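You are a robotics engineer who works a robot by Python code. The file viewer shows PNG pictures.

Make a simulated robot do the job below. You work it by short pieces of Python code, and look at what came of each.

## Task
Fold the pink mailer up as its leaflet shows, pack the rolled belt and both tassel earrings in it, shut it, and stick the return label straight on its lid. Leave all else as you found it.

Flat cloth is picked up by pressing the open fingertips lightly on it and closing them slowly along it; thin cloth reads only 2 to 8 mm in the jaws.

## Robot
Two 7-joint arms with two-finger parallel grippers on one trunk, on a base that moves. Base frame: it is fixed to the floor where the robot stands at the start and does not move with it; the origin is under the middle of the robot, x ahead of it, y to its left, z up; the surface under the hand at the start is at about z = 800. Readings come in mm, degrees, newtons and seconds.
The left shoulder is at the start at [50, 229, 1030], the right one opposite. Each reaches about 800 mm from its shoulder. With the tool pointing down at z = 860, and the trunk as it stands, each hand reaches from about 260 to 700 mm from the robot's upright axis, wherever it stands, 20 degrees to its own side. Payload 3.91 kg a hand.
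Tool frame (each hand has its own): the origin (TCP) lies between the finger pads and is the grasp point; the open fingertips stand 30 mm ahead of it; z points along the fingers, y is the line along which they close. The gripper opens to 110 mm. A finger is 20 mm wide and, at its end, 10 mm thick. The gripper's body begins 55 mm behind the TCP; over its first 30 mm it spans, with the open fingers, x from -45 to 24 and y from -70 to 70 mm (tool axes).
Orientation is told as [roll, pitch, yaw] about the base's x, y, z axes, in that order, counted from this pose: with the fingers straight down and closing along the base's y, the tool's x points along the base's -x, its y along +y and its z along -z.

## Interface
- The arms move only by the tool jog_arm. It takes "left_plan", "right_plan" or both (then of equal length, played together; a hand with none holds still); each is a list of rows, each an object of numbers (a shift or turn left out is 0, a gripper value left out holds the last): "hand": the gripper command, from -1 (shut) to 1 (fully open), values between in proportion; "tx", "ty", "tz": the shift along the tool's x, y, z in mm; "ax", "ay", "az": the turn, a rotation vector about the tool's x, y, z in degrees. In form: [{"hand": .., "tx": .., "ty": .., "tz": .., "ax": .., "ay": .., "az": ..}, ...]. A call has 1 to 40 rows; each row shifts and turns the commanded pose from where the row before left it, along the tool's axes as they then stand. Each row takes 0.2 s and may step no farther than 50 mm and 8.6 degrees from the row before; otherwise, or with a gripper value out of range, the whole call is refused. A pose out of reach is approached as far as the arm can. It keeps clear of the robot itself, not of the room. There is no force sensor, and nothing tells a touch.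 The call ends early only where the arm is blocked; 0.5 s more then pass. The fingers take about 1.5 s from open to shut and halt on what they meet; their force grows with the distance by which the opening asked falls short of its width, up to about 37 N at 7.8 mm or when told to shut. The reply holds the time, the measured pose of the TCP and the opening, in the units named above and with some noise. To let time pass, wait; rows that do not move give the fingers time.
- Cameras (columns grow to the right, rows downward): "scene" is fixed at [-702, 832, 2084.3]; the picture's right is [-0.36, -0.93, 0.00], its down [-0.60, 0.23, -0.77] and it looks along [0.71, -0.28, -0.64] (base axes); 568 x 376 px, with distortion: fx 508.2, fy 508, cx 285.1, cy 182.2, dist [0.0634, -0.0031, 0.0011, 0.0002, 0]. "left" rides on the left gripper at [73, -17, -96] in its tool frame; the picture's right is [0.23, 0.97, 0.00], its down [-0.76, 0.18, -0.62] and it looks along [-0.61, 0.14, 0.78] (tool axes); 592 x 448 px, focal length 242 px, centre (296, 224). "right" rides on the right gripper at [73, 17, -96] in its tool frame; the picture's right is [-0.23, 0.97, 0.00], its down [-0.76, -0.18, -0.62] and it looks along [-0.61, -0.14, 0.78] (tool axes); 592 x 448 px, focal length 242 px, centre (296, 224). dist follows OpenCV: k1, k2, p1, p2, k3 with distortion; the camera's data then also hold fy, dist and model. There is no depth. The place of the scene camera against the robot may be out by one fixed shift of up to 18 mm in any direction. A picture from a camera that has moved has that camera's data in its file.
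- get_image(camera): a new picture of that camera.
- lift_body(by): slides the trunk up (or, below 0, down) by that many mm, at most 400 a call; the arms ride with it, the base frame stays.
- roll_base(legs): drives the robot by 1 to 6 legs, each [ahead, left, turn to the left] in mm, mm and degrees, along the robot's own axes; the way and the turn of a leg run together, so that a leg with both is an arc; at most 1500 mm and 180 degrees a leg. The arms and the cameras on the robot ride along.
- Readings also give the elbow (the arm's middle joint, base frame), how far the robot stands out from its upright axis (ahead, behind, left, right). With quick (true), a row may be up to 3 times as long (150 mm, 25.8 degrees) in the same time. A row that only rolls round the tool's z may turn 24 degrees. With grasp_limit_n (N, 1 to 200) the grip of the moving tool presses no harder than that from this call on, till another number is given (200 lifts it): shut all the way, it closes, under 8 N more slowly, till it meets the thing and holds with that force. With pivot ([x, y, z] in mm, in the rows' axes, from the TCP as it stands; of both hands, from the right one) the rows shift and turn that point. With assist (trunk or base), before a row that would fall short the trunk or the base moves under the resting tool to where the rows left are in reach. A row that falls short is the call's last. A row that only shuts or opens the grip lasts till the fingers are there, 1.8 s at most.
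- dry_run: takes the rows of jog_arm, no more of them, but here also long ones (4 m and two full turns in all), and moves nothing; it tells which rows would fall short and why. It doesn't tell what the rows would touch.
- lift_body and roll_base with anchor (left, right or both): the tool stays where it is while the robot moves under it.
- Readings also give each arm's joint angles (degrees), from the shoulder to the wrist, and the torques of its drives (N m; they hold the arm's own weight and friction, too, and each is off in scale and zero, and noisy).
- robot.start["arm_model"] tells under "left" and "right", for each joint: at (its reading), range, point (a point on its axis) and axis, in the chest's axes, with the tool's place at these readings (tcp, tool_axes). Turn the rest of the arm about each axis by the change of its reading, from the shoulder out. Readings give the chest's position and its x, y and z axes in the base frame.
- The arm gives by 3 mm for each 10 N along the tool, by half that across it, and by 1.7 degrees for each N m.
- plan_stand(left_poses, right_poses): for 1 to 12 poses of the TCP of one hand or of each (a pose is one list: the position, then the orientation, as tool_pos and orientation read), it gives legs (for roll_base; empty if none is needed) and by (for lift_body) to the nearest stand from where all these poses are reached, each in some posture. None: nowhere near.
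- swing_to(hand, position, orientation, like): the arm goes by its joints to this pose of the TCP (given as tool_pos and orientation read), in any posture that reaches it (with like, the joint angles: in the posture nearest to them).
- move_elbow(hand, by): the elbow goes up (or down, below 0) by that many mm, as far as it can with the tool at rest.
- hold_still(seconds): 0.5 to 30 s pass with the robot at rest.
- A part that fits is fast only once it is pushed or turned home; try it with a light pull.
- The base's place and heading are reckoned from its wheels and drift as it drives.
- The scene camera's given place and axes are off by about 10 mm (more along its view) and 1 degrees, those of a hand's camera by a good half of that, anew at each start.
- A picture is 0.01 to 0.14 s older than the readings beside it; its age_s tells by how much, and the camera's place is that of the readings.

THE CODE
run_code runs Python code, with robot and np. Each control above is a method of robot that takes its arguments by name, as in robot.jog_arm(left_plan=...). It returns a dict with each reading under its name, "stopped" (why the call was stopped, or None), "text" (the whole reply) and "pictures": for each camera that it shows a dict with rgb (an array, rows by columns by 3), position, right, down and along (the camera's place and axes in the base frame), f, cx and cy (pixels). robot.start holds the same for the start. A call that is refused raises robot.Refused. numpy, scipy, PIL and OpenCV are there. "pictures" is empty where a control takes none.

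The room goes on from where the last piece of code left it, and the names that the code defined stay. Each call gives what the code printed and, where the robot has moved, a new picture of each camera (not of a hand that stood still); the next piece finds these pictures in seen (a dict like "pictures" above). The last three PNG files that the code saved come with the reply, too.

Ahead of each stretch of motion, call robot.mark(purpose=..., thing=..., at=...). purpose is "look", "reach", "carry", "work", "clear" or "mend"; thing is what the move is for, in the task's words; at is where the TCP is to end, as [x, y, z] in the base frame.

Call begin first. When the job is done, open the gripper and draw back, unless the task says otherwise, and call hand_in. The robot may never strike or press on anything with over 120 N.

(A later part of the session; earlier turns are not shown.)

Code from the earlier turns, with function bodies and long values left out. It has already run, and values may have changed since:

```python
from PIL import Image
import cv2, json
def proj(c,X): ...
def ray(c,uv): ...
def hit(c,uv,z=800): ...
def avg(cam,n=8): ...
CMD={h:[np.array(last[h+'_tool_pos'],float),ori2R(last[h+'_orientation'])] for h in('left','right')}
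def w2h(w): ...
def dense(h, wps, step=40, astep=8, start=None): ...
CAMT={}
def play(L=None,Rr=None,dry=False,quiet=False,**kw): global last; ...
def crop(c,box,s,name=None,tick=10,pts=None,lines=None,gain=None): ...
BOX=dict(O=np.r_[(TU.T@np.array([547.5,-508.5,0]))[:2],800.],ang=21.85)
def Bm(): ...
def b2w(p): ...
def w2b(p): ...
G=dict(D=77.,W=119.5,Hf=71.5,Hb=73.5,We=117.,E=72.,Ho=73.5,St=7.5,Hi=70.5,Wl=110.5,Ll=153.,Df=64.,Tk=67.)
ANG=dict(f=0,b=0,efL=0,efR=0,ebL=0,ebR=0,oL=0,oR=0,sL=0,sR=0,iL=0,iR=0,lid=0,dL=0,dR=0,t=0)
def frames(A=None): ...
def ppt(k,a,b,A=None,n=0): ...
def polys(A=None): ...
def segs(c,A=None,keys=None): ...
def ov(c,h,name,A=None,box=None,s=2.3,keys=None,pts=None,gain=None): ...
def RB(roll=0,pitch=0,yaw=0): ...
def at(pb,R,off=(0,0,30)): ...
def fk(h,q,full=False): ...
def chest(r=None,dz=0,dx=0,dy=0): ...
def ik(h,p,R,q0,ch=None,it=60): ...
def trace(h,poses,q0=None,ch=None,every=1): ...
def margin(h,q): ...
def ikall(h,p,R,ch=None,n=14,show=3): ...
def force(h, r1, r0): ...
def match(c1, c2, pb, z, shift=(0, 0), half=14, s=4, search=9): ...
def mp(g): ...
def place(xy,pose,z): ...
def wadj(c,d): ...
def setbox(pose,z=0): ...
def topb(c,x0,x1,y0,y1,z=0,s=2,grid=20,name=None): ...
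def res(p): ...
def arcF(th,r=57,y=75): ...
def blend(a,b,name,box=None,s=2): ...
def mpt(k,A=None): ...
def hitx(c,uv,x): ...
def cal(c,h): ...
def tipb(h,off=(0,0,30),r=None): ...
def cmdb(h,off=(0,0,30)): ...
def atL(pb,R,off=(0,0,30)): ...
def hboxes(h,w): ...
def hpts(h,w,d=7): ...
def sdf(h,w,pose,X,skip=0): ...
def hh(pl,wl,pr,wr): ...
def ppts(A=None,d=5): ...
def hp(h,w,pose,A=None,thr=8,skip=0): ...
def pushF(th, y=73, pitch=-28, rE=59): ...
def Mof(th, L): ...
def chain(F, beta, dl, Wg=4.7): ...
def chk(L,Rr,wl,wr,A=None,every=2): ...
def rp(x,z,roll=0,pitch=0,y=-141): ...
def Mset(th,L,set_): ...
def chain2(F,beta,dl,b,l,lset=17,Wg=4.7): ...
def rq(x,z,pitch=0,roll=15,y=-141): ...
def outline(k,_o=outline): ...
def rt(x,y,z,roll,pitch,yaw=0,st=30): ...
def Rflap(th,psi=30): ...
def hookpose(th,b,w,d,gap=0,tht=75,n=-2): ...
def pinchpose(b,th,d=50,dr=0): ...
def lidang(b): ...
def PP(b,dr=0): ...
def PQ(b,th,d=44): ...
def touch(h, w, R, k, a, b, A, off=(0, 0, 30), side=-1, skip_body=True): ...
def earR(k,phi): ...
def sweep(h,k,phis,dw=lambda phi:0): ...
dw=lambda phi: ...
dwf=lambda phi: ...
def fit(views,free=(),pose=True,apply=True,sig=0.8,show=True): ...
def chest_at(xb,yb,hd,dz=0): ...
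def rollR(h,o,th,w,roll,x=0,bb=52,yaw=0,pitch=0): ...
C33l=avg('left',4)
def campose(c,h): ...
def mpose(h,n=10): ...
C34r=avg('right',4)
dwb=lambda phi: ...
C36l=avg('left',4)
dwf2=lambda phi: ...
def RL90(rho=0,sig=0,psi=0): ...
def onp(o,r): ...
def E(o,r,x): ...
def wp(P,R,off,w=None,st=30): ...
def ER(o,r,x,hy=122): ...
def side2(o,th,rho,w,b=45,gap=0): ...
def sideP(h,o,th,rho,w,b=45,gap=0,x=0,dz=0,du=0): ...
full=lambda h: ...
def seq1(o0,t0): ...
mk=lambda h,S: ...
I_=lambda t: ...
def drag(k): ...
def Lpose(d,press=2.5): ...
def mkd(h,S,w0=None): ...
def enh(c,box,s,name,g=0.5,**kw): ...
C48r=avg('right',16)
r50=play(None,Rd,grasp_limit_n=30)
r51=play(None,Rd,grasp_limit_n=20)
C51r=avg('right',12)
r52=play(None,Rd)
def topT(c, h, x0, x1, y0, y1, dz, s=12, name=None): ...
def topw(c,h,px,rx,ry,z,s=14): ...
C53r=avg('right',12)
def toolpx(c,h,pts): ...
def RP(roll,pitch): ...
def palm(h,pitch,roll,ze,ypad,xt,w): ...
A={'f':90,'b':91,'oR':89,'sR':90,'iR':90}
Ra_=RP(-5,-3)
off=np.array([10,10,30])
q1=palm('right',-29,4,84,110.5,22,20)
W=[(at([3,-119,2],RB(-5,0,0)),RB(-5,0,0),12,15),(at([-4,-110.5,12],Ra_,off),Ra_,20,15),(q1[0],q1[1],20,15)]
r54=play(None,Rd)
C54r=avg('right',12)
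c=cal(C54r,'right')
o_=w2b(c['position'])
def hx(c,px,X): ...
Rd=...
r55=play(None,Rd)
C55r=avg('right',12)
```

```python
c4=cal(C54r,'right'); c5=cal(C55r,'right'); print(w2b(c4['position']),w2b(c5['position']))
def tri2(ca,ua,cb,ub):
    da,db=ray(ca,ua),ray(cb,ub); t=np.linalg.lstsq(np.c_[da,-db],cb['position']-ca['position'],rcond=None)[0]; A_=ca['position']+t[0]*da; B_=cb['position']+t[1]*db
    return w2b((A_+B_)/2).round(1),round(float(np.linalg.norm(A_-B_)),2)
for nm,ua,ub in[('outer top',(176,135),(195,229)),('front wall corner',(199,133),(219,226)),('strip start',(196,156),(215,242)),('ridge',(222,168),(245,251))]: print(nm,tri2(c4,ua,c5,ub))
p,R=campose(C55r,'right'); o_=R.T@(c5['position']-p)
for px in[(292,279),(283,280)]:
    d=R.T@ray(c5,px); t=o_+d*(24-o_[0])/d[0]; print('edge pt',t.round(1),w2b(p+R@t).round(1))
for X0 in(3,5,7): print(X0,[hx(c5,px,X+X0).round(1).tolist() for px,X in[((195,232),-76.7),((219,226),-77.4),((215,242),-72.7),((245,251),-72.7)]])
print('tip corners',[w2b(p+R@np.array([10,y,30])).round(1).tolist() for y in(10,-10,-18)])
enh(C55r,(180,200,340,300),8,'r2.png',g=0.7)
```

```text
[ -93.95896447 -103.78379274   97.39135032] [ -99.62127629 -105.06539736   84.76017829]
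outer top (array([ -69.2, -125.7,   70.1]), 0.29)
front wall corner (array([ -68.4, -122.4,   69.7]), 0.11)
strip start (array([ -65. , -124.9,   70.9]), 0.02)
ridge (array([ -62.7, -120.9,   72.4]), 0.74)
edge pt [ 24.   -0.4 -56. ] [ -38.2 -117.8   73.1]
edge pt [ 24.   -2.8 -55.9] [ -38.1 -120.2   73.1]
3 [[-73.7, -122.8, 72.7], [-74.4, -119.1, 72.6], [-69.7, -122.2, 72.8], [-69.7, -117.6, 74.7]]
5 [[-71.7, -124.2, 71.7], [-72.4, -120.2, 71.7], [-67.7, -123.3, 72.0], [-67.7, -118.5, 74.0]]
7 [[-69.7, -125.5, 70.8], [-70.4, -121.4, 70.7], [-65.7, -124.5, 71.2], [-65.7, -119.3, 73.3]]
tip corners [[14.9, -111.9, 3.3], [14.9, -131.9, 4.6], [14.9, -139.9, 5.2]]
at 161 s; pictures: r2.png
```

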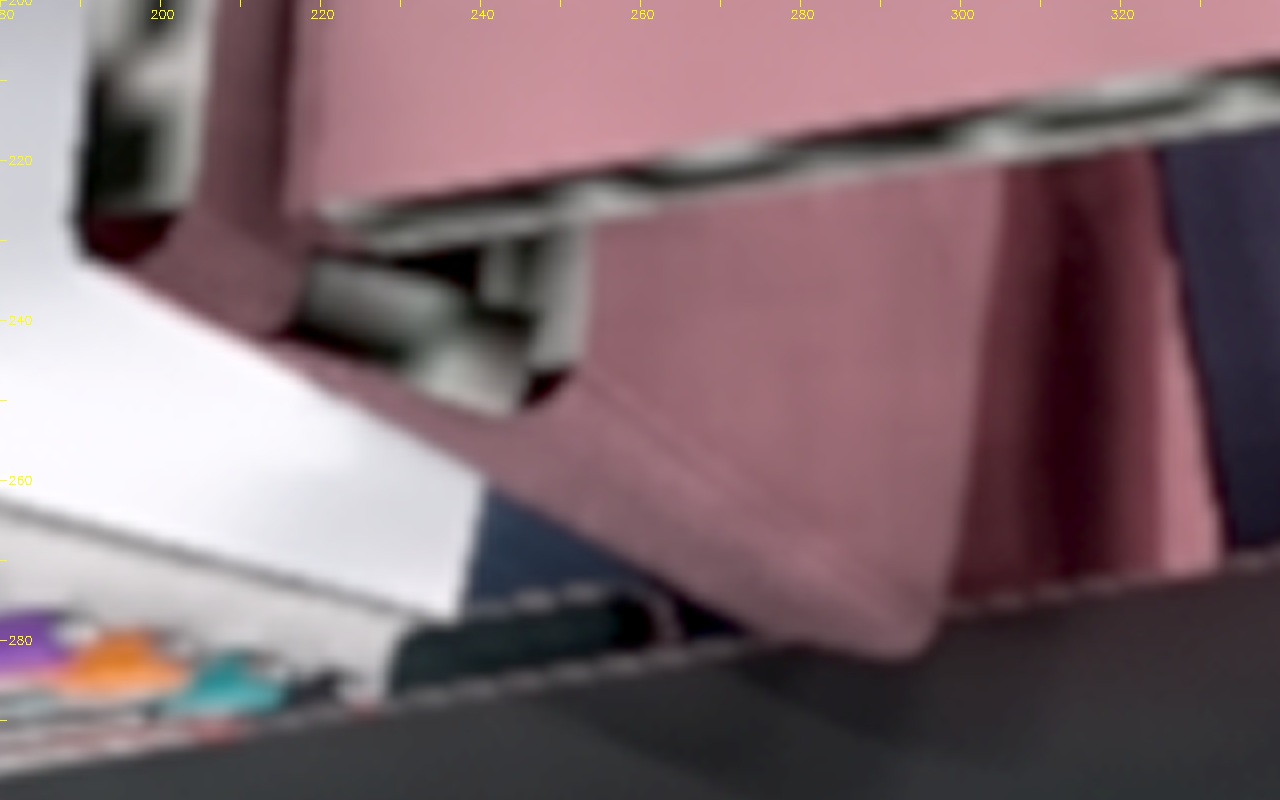

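```python
EP=(24,-1.6,-55.5); e0=cmdb('right',EP); print(e0)
Rd=[(at([e0[0],e0[1],z],RP(-rl,-29),EP),RP(-rl,-29),None) for z,rl in[(68,5.5),(69,8.5),(66,9),(62,9),(59,9)]]
for w in Rd: print(w2b(w[0]+w[1]@[10,10,30]).round(1))
robot.mark(purpose='work',thing='press the right inner wall home',at=Rd[-1][0].tolist())
r56=play(None,Rd); print(r56['text'][-100:])
C56r=avg('right',12); p,R=campose(C56r,'right'); print(p-CMD['right'][0],force('right',r56,r54),w2b(p+R@[10,10,30]),w2b(p+R@EP))
crop(C56r,(100,100,400,300),4,'r2.png')
```

```text
[ -38.69589843 -120.12881546   61.63618777]
[  15.  -115.1   -0.8]
[  15.  -118.7    0. ]
[  15.  -119.3   -3. ]
[  15.  -119.3   -7. ]
[  15.  -119.3  -10. ]
left pos [ 627.2 -166.1  893.5] ori [-0.9, 0.5, 102.0] w 19.2 | err [ 2.3 -0.8  9.9] [-0.3 -1.  -0.1] q [101, 32, -117, 102, 95, -67, 158]
right pos [ 683.8 -391.   838.1] ori [-8.5, -28.1, 16.4] w 20.4 | err [-0.4  4.6 12.4] [1.3 0.9 0.6] q [64, 31, -88, 110, -144, 88, -103]
t 162.6 stopped None chest [210.0, -376.9, 1150.9]
9, 1150.9]
chest axes: [[0.983, 0.1834, 0.0024], [-0.1834, 0.983, -0.0002], [-0.0024, -0.0003, 1.0]]
[ 0.89741744  3.61309286 13.58895285] (array([  2.2,   0.6, -24.8]), array([-9.87,  0.78, -7.57, -3.38,  1.57,  0.47,  0.09])) [  16.22519423 -115.22000164    3.67386214] [ -36.70413021 -117.864697     73.1886246 ]
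at 163 s; pictures: scene, right, r2.png
```

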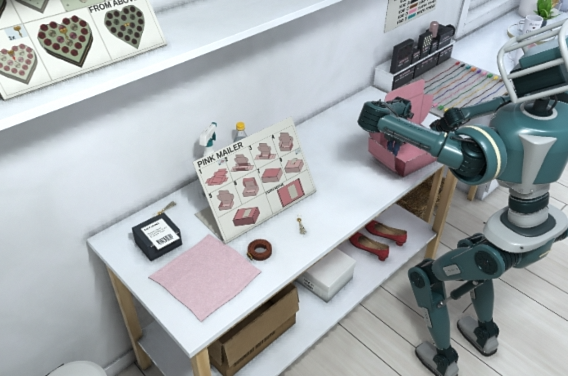

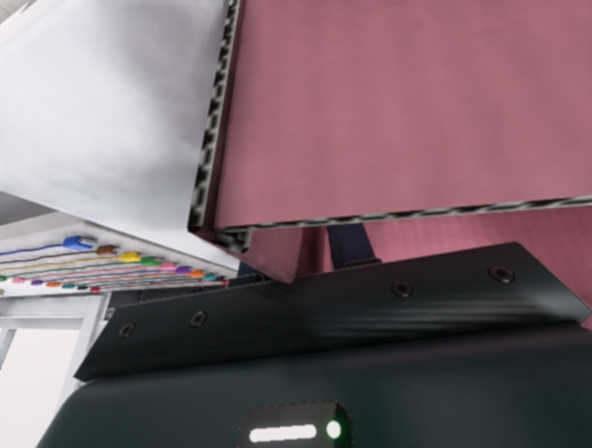

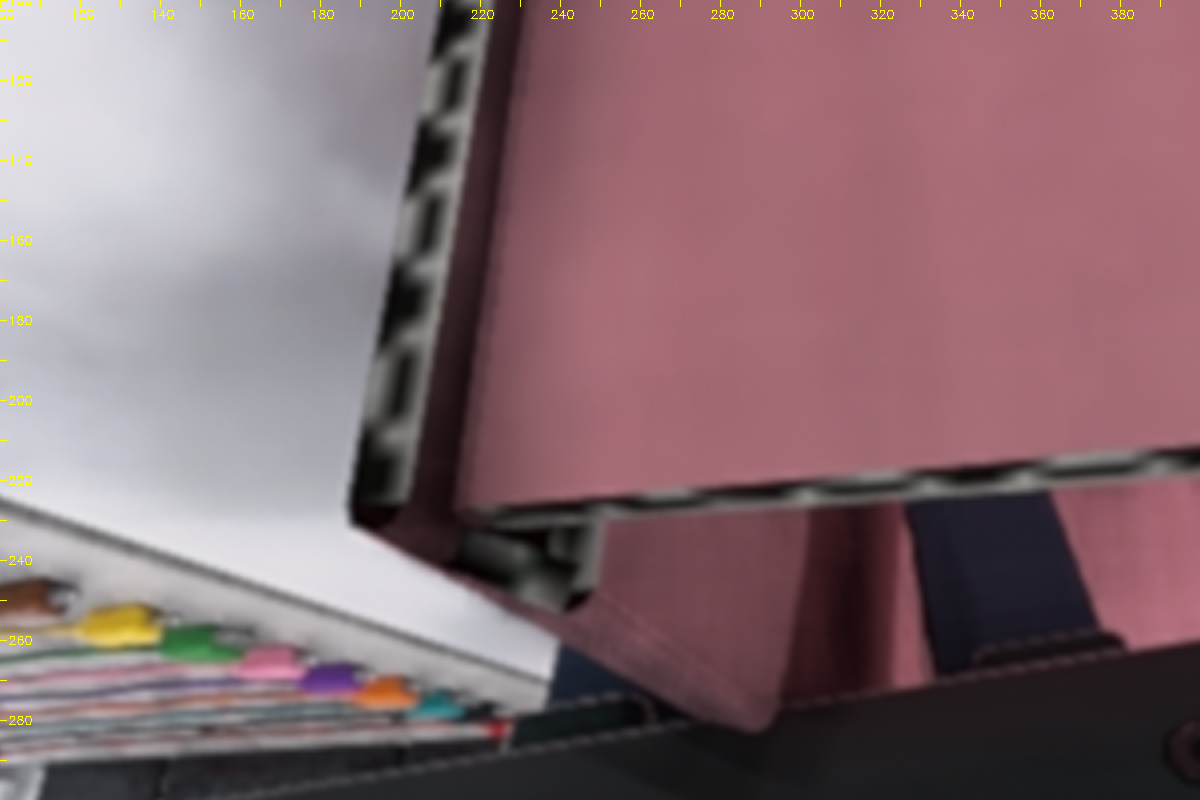

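```python
def wrench(h,r1,r0):
    q=r1[h+'_joint angles']; pp,RR,pts,axs=fk(h,q,True); Jv=np.cross(axs,(pp-pts)/1000); J=np.c_[Jv,axs]
    dt=np.array(r1[h+'_joint torques'])-np.array(r0[h+'_joint torques']); Wt=1/np.array([.5,.5,.5,.5,.15,.15,.05])
    w=np.linalg.lstsq(J*Wt[:,None],dt*Wt,rcond=None)[0]; T=Bm().T@chest(r1)[1]; return (T@w[:3]).round(1),(T@w[3:]).round(2)
for r_ in(r55,r56): 
    F_,M_=wrench('right',r_,r54); print(F_,M_,'acts at dX %.0f dY %.0f from the TCP'%(-M_[1]/F_[2]*1000,M_[0]/F_[2]*1000),w2b(r_['right_tool_pos']).round(1))
for r_ in(r50,r51): 
    F_,M_=wrench('right',r_,r52); print(F_,M_)
print(robot.get_image(camera='right').keys())
for C,nm in[(C51r,'51'),(C53r,'53'),(C48r,'48')]:
    print(nm); 
pf=fit([(C51r,'right',{'sRF1':(286.5,75),'sRF2':(300,141),('line',('b',-100,0),('b',100,0)):[(365,255),(590,217)],('f',-115.7,72,0):(223,27)})],apply=False)
```

```text
[  0.2   2.4 -20.1] [ 0.04 -0.48  0.08] acts at dX -24 dY -2 from the TCP [  10.2 -118.6   35.2]
[  0.4   3.5 -25.2] [-1.15 -0.6  -0.66] acts at dX -24 dY 46 from the TCP [   9.8 -119.8   34.7]
[  1.3   4.8 -38. ] [ 0.6  -0.68 -0.06]
[ -2.3   8.3 -22.5] [-0.21 -0.22 -0.11]
dict_keys(['stopped', 'text', 'taken', 'pictures'])
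51
53
48
pose [-2.2 -0.5  1.7] +- [1.6 1.3 0.5] {} cam [[0.0, 0.0, 1.2]]
res [ 0.   0.   1.  -4.1  3.6 -0.   1.5 -0.9  2.4  0.4 -0.8 -0.  -0.   0.1]
at 163 s; pictures: none, as the robot has not moved
```

```python
Rd=[(at([e0[0],e0[1],z],RP(-rl,pt),EP),RP(-rl,pt),None) for z,rl,pt in[(66,7.5,-29.5),(68,7.3,-33),(65,7.3,-36),(61,7.3,-36),(58,7.3,-36)]]
for w in Rd: print(w2b(w[0]+w[1]@[10,10,30]).round(1),w2b(w[0]+w[1]@[73,17,-96]).round(1))
robot.mark(purpose='work',thing='press the right inner wall home',at=Rd[-1][0].tolist())
r57=play(None,Rd); print(r57['text'][-100:])
C57r=avg('right',12); p,R=campose(C57r,'right'); print(p-CMD['right'][0],wrench('right',r57,r54),w2b(p+R@[10,10,30]),w2b(p+R@EP))
crop(C57r,(100,130,400,330),4,'r2.png')
```

```text
[  15.6 -117.4   -2.5] [-101.3 -100.2   74.6]
[  19.6 -116.8    3. ] [-101.8 -100.8   72.9]
[  22.9 -116.4    3.1] [-102.1 -101.2   66.6]
[  22.9 -116.4   -0.9] [-102.1 -101.2   62.6]
[  22.9 -116.4   -3.9] [-102.1 -101.2   59.6]
left pos [ 627.1 -166.1  893.5] ori [-0.9, 0.5, 102.0] w 19.2 | err [ 2.2 -0.8  9.9] [-0.3 -1.  -0.1] q [101, 32, -117, 102, 95, -67, 158]
right pos [ 686.4 -389.1  843.6] ori [-8.4, -34.9, 16.7] w 19.8 | err [-1.4  3.8 13. ] [0.2 0.9 0.1] q [63, 32, -90, 112, -152, 86, -100]
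t 163.9 stopped None chest [209.7, -376.9, 1150.9]
 1150.9]
chest axes: [[0.9831, 0.1832, 0.0027], [-0.1832, 0.9831, -0.0002], [-0.0027, -0.0003, 1.0]]
[-0.48584659  1.60104561 13.45602206] (array([  1.2,   3.8, -26.3]), array([-0.43, -0.96, -0.26])) [  22.24714953 -114.5685758     9.41497233] [ -38.3311274  -118.44205428   72.31233736]
at 164 s; pictures: scene, right, r2.png
```

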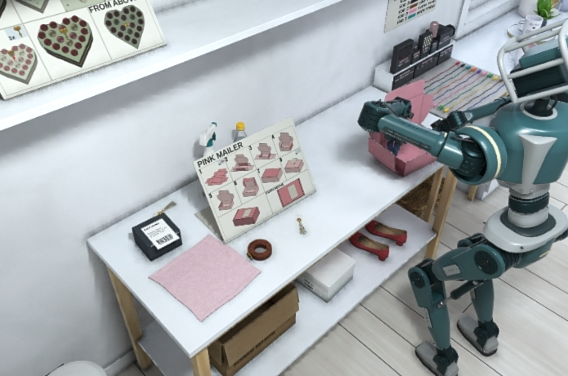

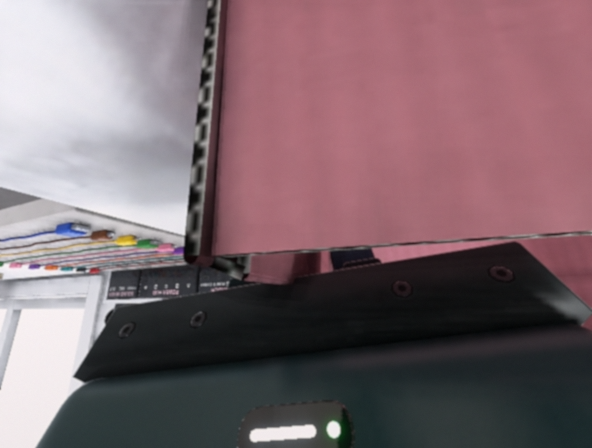

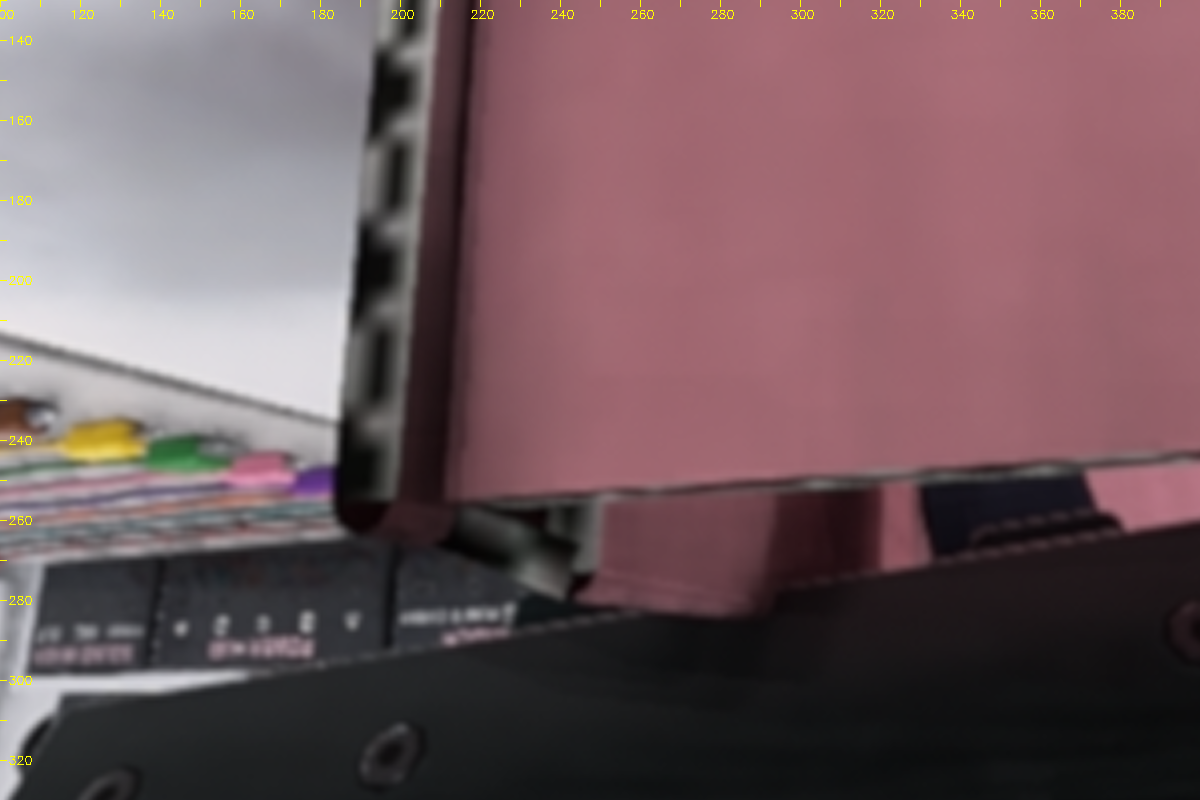

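```python
Rq=RP(-2,-10)
W=[(at([e0[0],e0[1],70],RP(-7.3,-36),EP),RP(-7.3,-36),None,12),(at([e0[0],e0[1],78],RP(-6,-33),EP),RP(-6,-33),None,12),(at([0,-116.5,14],Rq),Rq,24,15)]
Rd=dense('right',W)
robot.mark(purpose='work',thing='check that the right inner wall holds',at=Rd[-1][0].tolist())
r58=play(None,Rd)
C58r=avg('right',12)
crop(C58r,(160,0,400,280),4,'r2.png',gain=1.3); enh(C58r,(250,30,350,200),6,'r.png',gain=2)
```

```text
left pos [ 627.3 -166.5  893.4] ori [-0.4, 0.5, 101.8] w 19.1 | err [ 2.4 -1.2  9.8] [-0.4 -0.5 -0.3] q [101, 32, -117, 102, 95, -67, 158]
right pos [ 669.5 -388.   848.5] ori [-1.9, -10.4, 11.8] w 24.2 | err [1.3 1.8 1.6] [ 0.2 -0.4 -0.2] q [65, 31, -81, 104, -122, 89, -110]
t 165.3 stopped None chest [210.5, -376.9, 1149.5]
at 165 s; pictures: scene, right, r2.png, r.png
```

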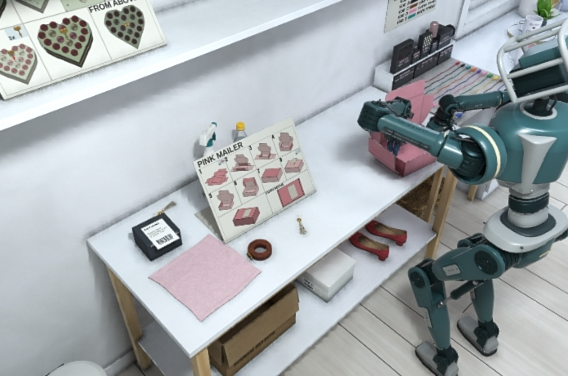

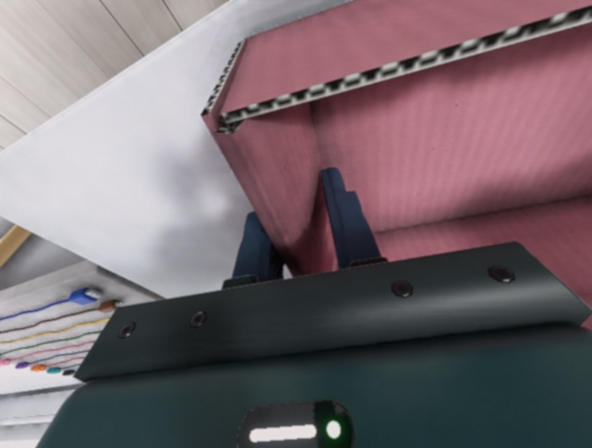

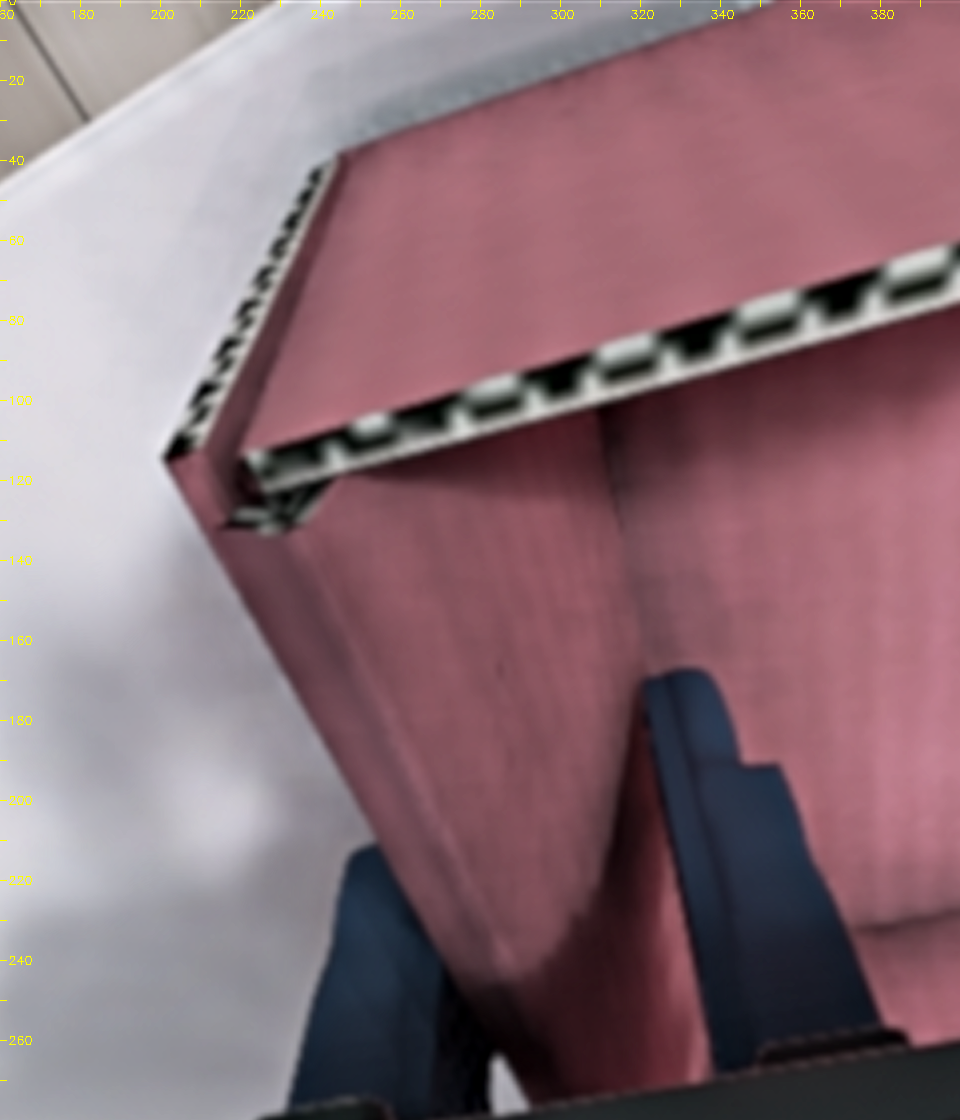

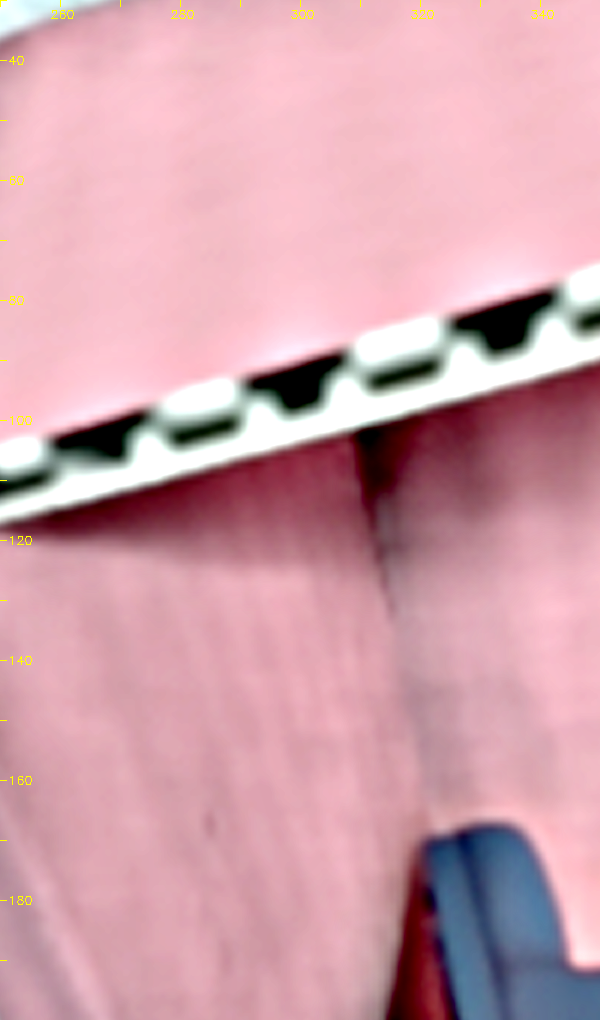

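```python
def prof(C,h,pA,pB,x0,x1,y0,y1,s=8,name=None):
    # warp with the Y axis fixed by two slot ends seen in the same picture
    c=cal(C,h); z=BOX['O'][2]; A_=hit(c,pA,z); B_=hit(c,pB,z); ex=(B_-A_); L_=np.linalg.norm(ex); ex/=L_; ey=np.array([-ex[1],ex[0],0])
    xs=np.arange(x1,x0,-1/s); ys=np.arange(y0,y1,1/s); Pw=A_+xs[:,None,None]*ex+ys[None,:,None]*ey
    uv=proj(c,Pw.reshape(-1,3)).reshape(len(xs),len(ys),2).astype(np.float32); im=cv2.remap(C['rgb'],uv[...,0],uv[...,1],cv2.INTER_CUBIC).astype(float)
    m=cv2.GaussianBlur(im,(0,0),25); im=np.clip(m+(im-m)*3,0,255).astype(np.uint8).copy()
    for y in range(int(np.ceil(y0)),int(y1)):
        u=int(round((y-y0)*s)); cv2.line(im,(u,0),(u,5 if y%5 else 12),(255,255,0),1)
        if y%10==0: cv2.putText(im,str(y),(u-8,24),0,0.4,(255,255,0),1)
    print('len',round(L_,1)); return im
a=prof(C33l,'left',(475.5,108),(363.7,252.3),85,135,-5,165)
b=prof(C36l,'left',(445.5,64),(343.5,175),40,105,-5,165)
c_=prof(C34r,'right',(264.5,200),(252.5,165),-25,25,-5,165)
Image.fromarray(np.vstack([a,b,c_])).save('a.png')
```

```text
len 110.2
len 80.1
len 30.3
at 165 s; pictures: a.png
```

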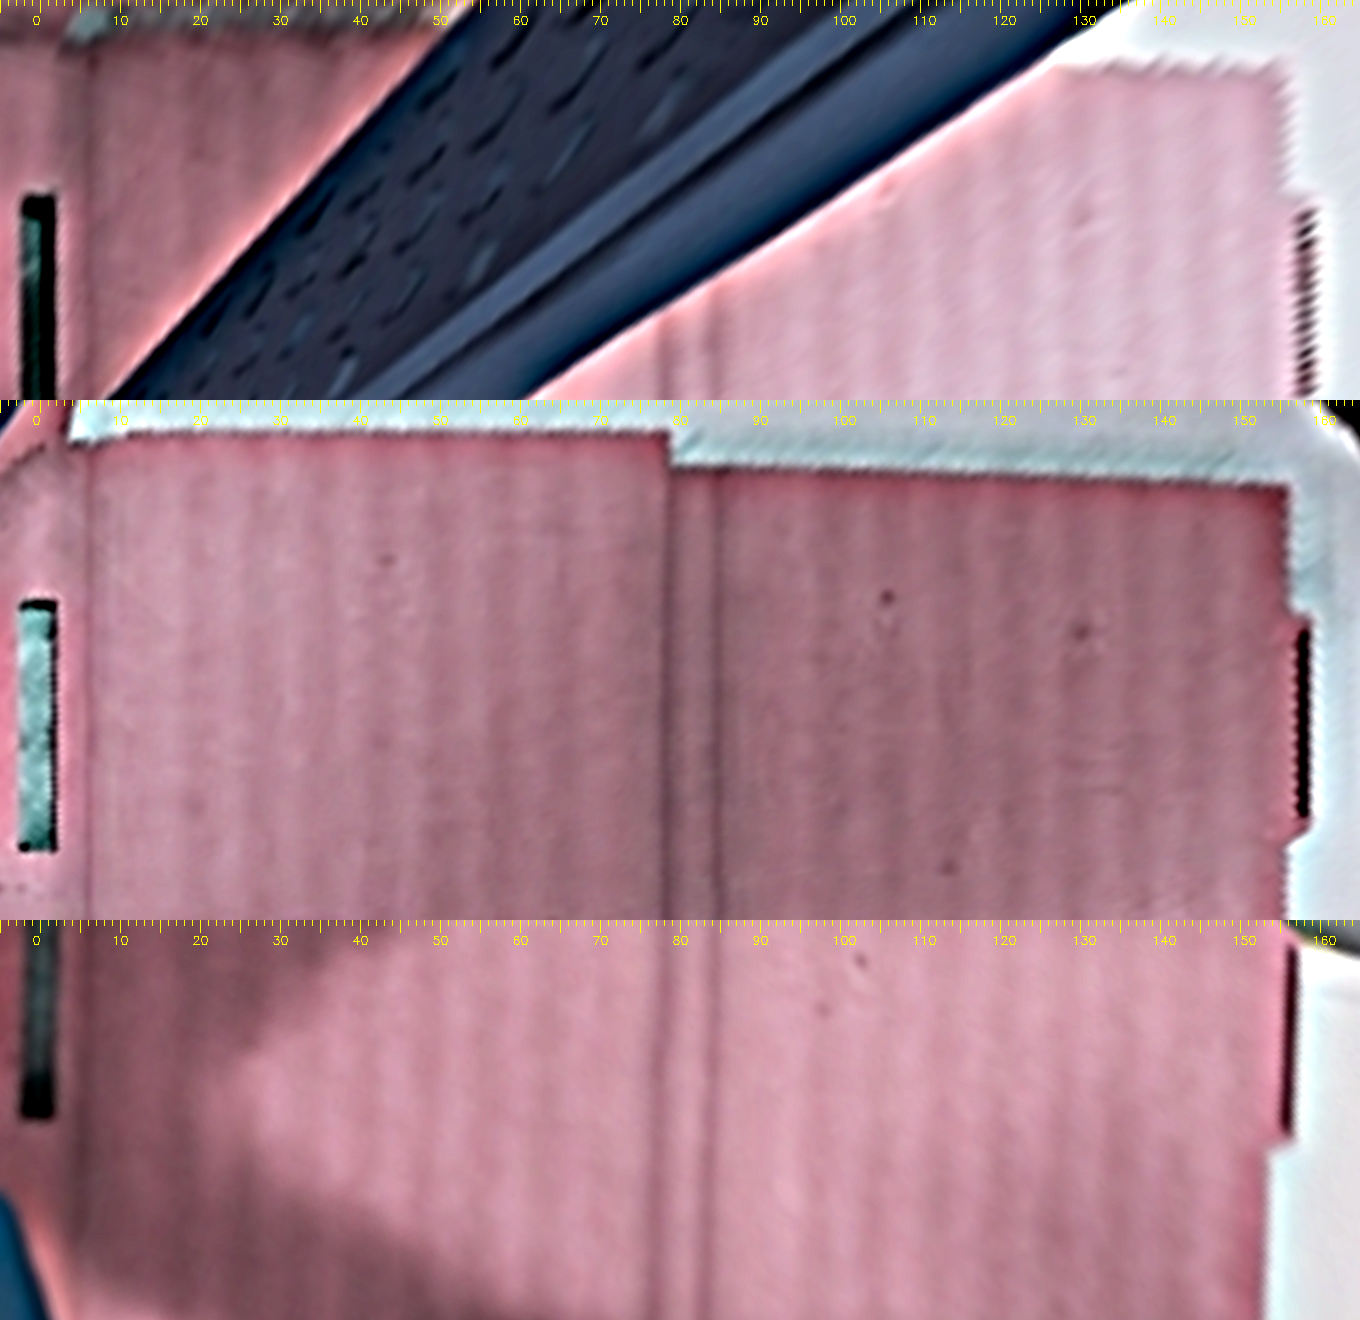

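```python
G.update(Ho=72.2,St=6.2,Hi=71.2)
pl0,Rl0=CMD['left']
Ld=[(pl0+[1,0,5],Rl0,None),(pl0+[2,0,8.5],Rl0,None),(pl0+[2,0,10.5],Rl0,w2h(27)),(pl0+[2,0,11],Rl0,None)]
Rq=RP(-1,-14)
rows=[(20,24),(23,24),(24,24),(24,24),(23,14),(21,0),(18,0),(14,0),(10,0),(6,0),(3,0)]
Rd=[(at([3,-116.5,z],Rq),Rq,w2h(w)) for z,w in rows]
robot.mark(purpose='work',thing='press the right inner wall home',at=Rd[-1][0].tolist())
r59=play(Ld,Rd,grasp_limit_n=15)
C59r=avg('right',12); C59l=avg('left',8); p,R=campose(C59r,'right'); print(p-CMD['right'][0],wrench('right',r59,r58),w2b(p+R@[0,0,30]))
crop(C59r,(160,60,400,280),5,'r2.png',gain=1.3); ov(C59l,'left','l.png')
```

```text
left pos [ 627.9 -163.4  897.9] ori [-0.2, 0.0, 101.9] w 27.4 | err [1.  1.9 3.3] [ 0.  -0.2 -0.2] q [101, 32, -116, 102, 96, -68, 158]
right pos [ 669.2 -387.3  849.9] ori [-0.4, -14.6, 12.0] w 8.6 | err [-0.1  2.9 14.4] [ 0.7 -0.5  0.2] q [65, 32, -82, 107, -126, 87, -108]
t 168.5 stopped None chest [208.0, -376.4, 1150.3]
[ 0.48754545 -0.01502702 13.59952232] (array([  3.1,   4.6, -26.4]), array([ 0.27, -0.48,  0.07])) [   3.7897883  -116.33989925   16.67648806]
at 168 s; pictures: scene, right, left, r2.png, l.png
```

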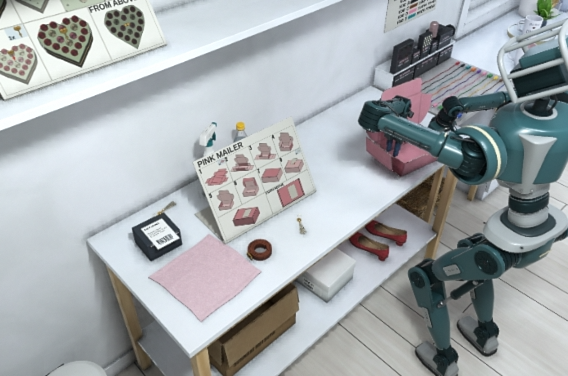

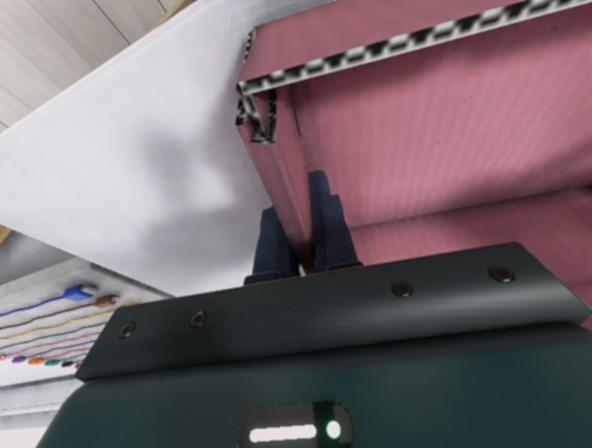

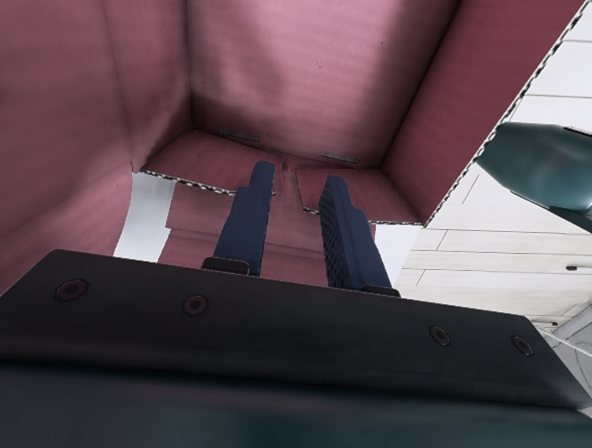

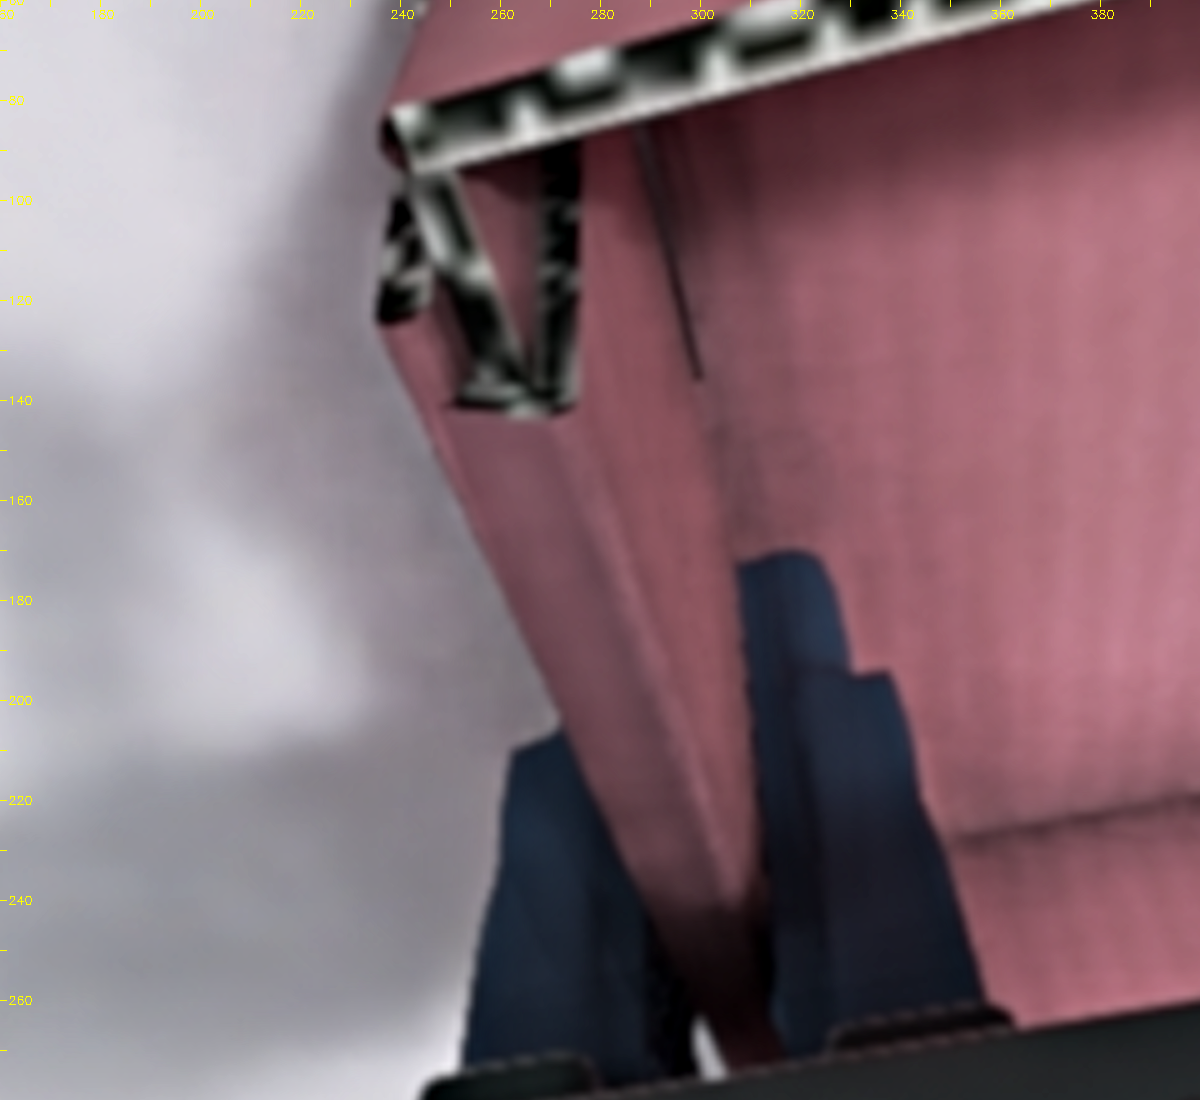

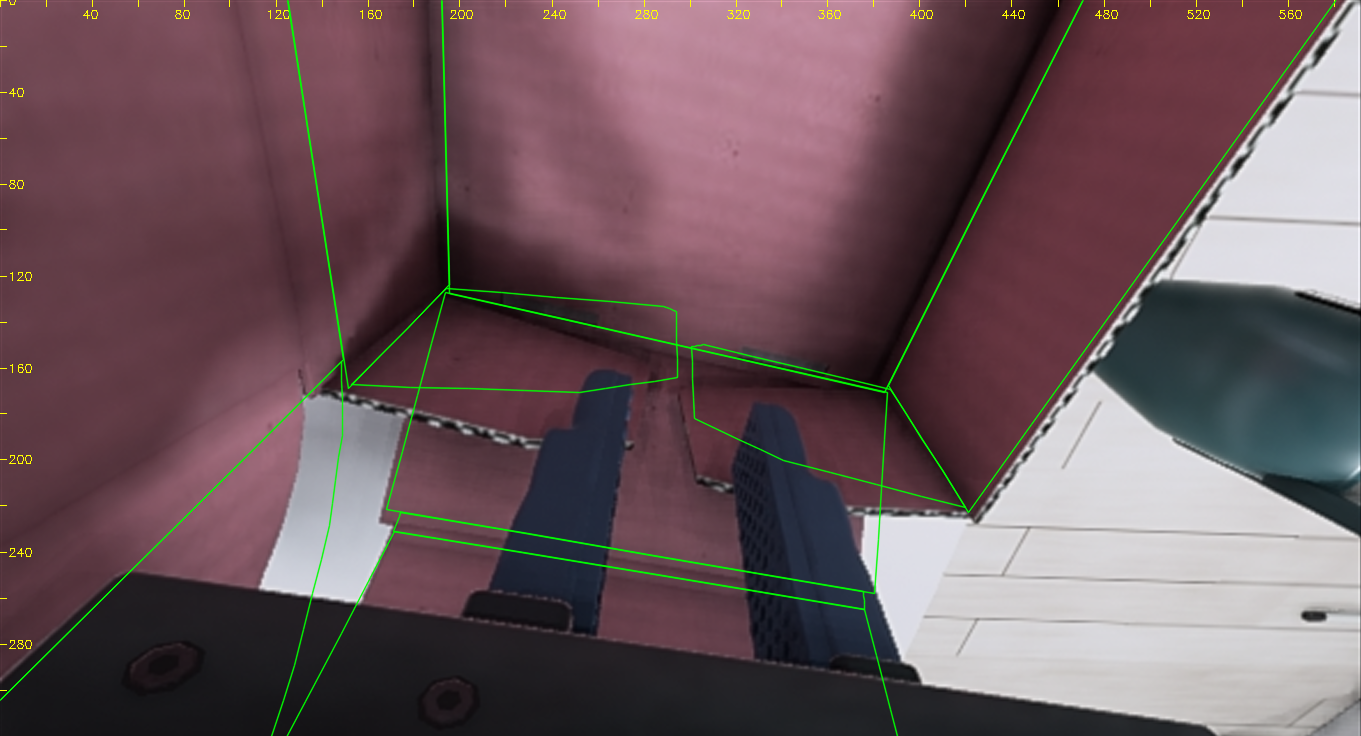

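```python
import inspect
C60r=avg('right',8); C60l=avg('left',8); S60=avg('scene',8)
crop(C60r,(0,0,592,448),2.0,'a.png',tick=50)
crop(C60l,(0,0,592,448),2.0,'b.png',tick=50)
crop(S60,(300,60,500,220),5,'c.png',tick=20)
```

```text
at 168 s; pictures: a.png, b.png, c.png
```

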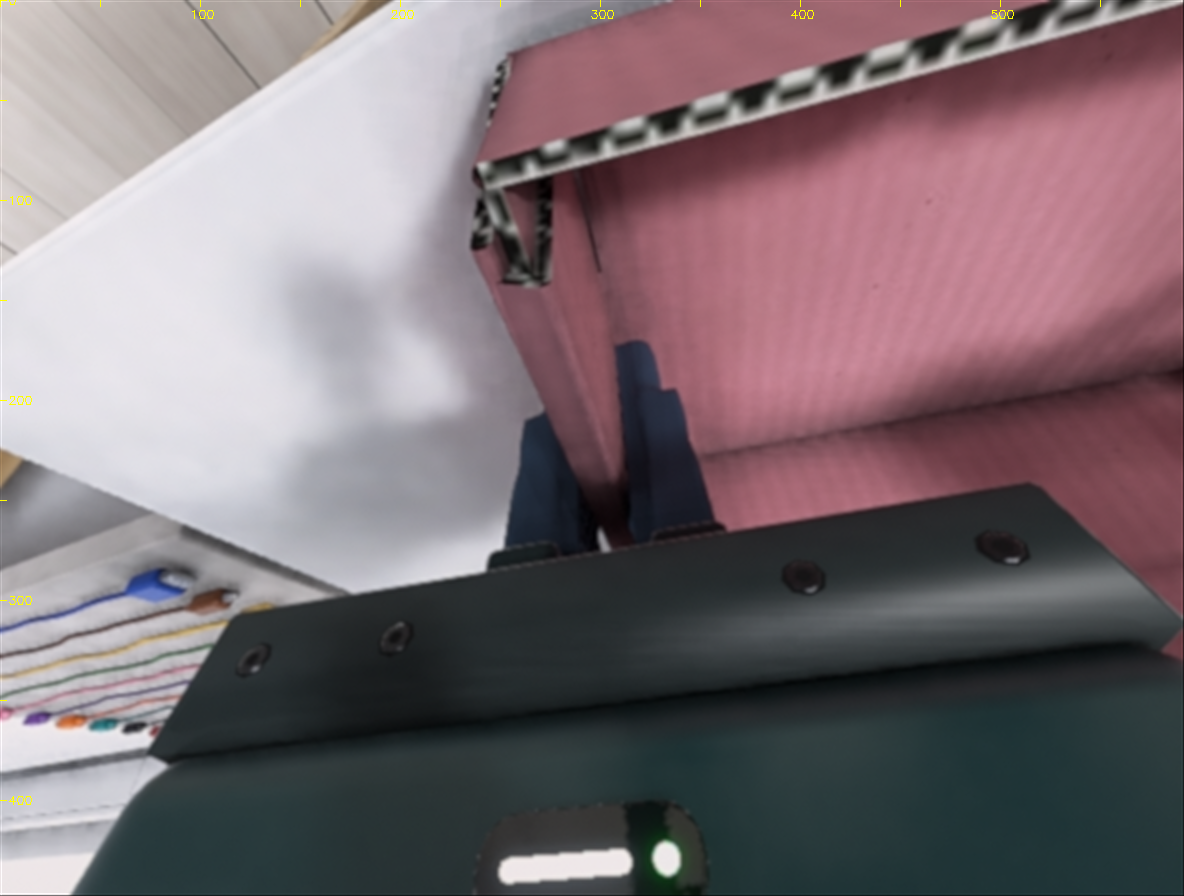

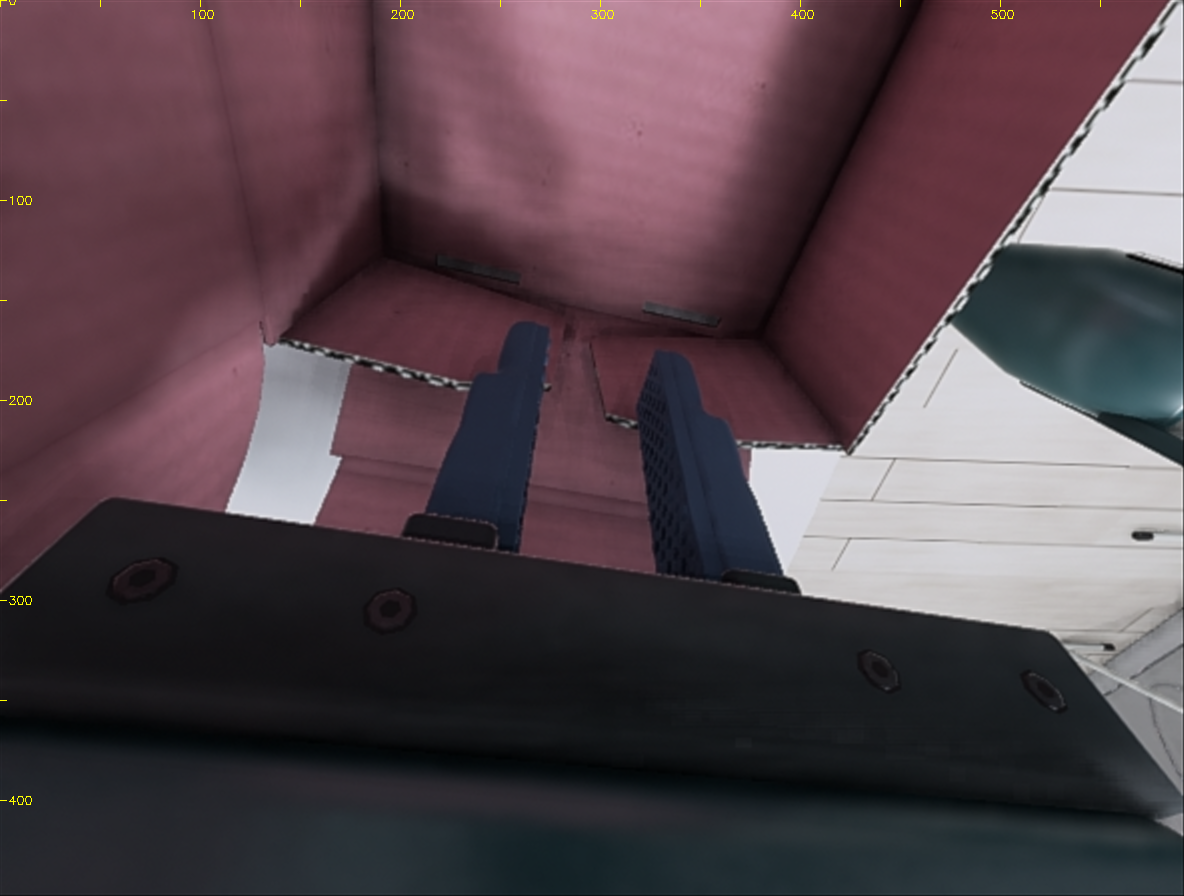

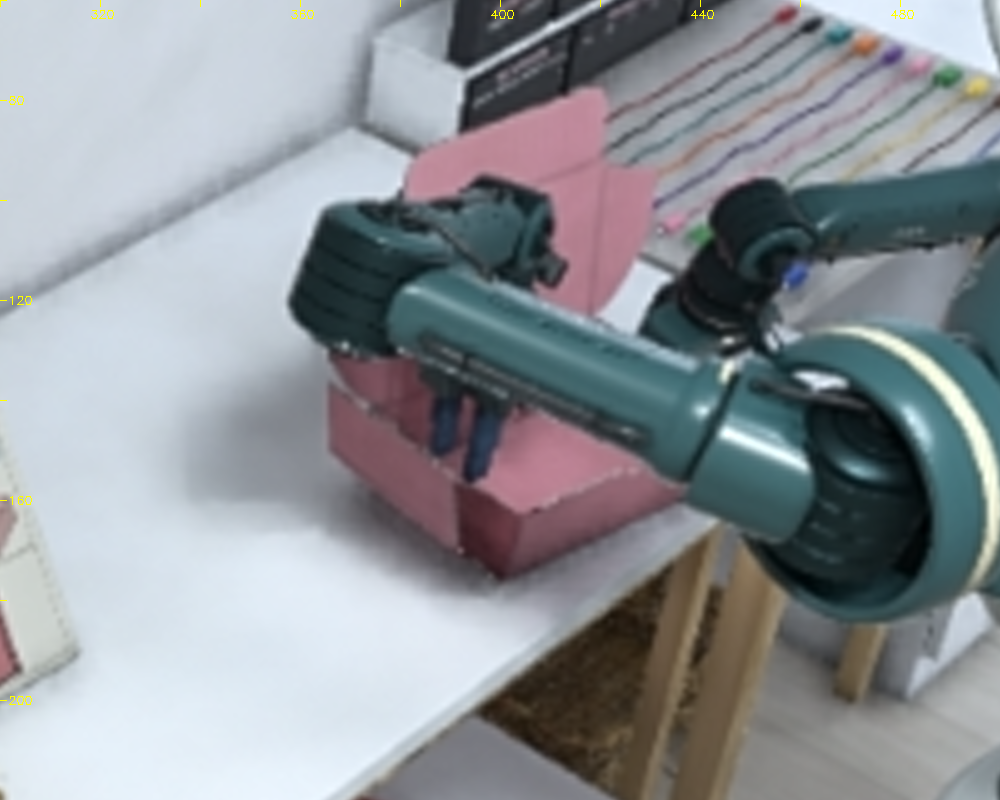

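```python
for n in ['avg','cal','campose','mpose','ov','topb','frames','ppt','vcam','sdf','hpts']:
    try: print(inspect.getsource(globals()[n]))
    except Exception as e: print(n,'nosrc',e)
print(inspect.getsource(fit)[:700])
enh(C60r,(220,20,340,200),6,'a.png',g=0.7)
```

```text
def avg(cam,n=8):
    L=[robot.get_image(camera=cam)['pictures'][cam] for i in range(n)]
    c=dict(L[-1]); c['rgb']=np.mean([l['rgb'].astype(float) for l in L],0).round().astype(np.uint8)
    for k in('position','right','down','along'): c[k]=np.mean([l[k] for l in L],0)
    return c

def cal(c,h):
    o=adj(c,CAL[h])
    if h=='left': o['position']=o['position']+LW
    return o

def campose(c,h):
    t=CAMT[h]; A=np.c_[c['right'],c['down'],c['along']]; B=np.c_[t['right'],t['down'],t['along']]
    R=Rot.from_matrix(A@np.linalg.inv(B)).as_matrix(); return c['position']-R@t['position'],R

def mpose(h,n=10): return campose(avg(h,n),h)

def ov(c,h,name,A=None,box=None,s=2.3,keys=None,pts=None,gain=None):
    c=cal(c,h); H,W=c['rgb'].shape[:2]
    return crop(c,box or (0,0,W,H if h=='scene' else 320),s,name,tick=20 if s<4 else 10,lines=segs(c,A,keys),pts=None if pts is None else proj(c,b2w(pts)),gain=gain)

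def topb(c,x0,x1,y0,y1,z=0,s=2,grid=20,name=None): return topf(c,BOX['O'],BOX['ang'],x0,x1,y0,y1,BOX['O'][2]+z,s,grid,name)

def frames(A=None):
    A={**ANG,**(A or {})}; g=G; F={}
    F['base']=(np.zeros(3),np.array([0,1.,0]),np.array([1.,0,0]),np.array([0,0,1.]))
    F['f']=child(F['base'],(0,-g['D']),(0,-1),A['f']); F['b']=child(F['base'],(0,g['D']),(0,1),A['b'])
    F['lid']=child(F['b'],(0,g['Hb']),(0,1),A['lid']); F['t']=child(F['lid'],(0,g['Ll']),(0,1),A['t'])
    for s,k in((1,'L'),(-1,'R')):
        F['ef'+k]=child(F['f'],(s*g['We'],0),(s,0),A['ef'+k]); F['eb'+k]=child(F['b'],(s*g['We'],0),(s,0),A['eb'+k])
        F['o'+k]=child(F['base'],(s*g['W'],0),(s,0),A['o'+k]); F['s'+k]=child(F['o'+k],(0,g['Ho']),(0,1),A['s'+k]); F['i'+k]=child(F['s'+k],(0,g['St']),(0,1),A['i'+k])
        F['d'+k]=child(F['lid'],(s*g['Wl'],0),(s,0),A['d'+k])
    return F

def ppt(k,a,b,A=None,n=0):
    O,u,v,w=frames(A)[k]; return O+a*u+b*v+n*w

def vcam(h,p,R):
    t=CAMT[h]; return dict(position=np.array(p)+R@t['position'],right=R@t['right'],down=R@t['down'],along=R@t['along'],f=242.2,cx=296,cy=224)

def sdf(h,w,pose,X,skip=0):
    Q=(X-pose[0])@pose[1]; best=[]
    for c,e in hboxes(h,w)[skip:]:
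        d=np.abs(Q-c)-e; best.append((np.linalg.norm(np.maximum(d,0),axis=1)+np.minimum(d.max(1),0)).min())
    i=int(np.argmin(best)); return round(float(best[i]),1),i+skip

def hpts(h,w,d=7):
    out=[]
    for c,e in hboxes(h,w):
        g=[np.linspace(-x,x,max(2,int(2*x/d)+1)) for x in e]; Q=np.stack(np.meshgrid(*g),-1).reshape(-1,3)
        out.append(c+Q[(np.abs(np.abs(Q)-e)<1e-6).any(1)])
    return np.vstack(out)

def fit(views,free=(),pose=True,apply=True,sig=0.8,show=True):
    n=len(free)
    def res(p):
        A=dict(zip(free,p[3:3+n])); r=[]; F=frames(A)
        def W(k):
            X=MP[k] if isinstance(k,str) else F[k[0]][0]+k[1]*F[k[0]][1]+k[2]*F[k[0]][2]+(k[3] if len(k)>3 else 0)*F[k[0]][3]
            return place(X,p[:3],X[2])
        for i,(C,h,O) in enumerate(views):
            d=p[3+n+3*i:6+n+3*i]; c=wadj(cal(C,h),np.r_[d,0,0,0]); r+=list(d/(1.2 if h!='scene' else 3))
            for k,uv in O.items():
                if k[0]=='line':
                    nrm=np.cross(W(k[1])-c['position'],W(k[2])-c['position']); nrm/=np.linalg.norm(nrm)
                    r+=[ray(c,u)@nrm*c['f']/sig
at 168 s; pictures: a.png
```

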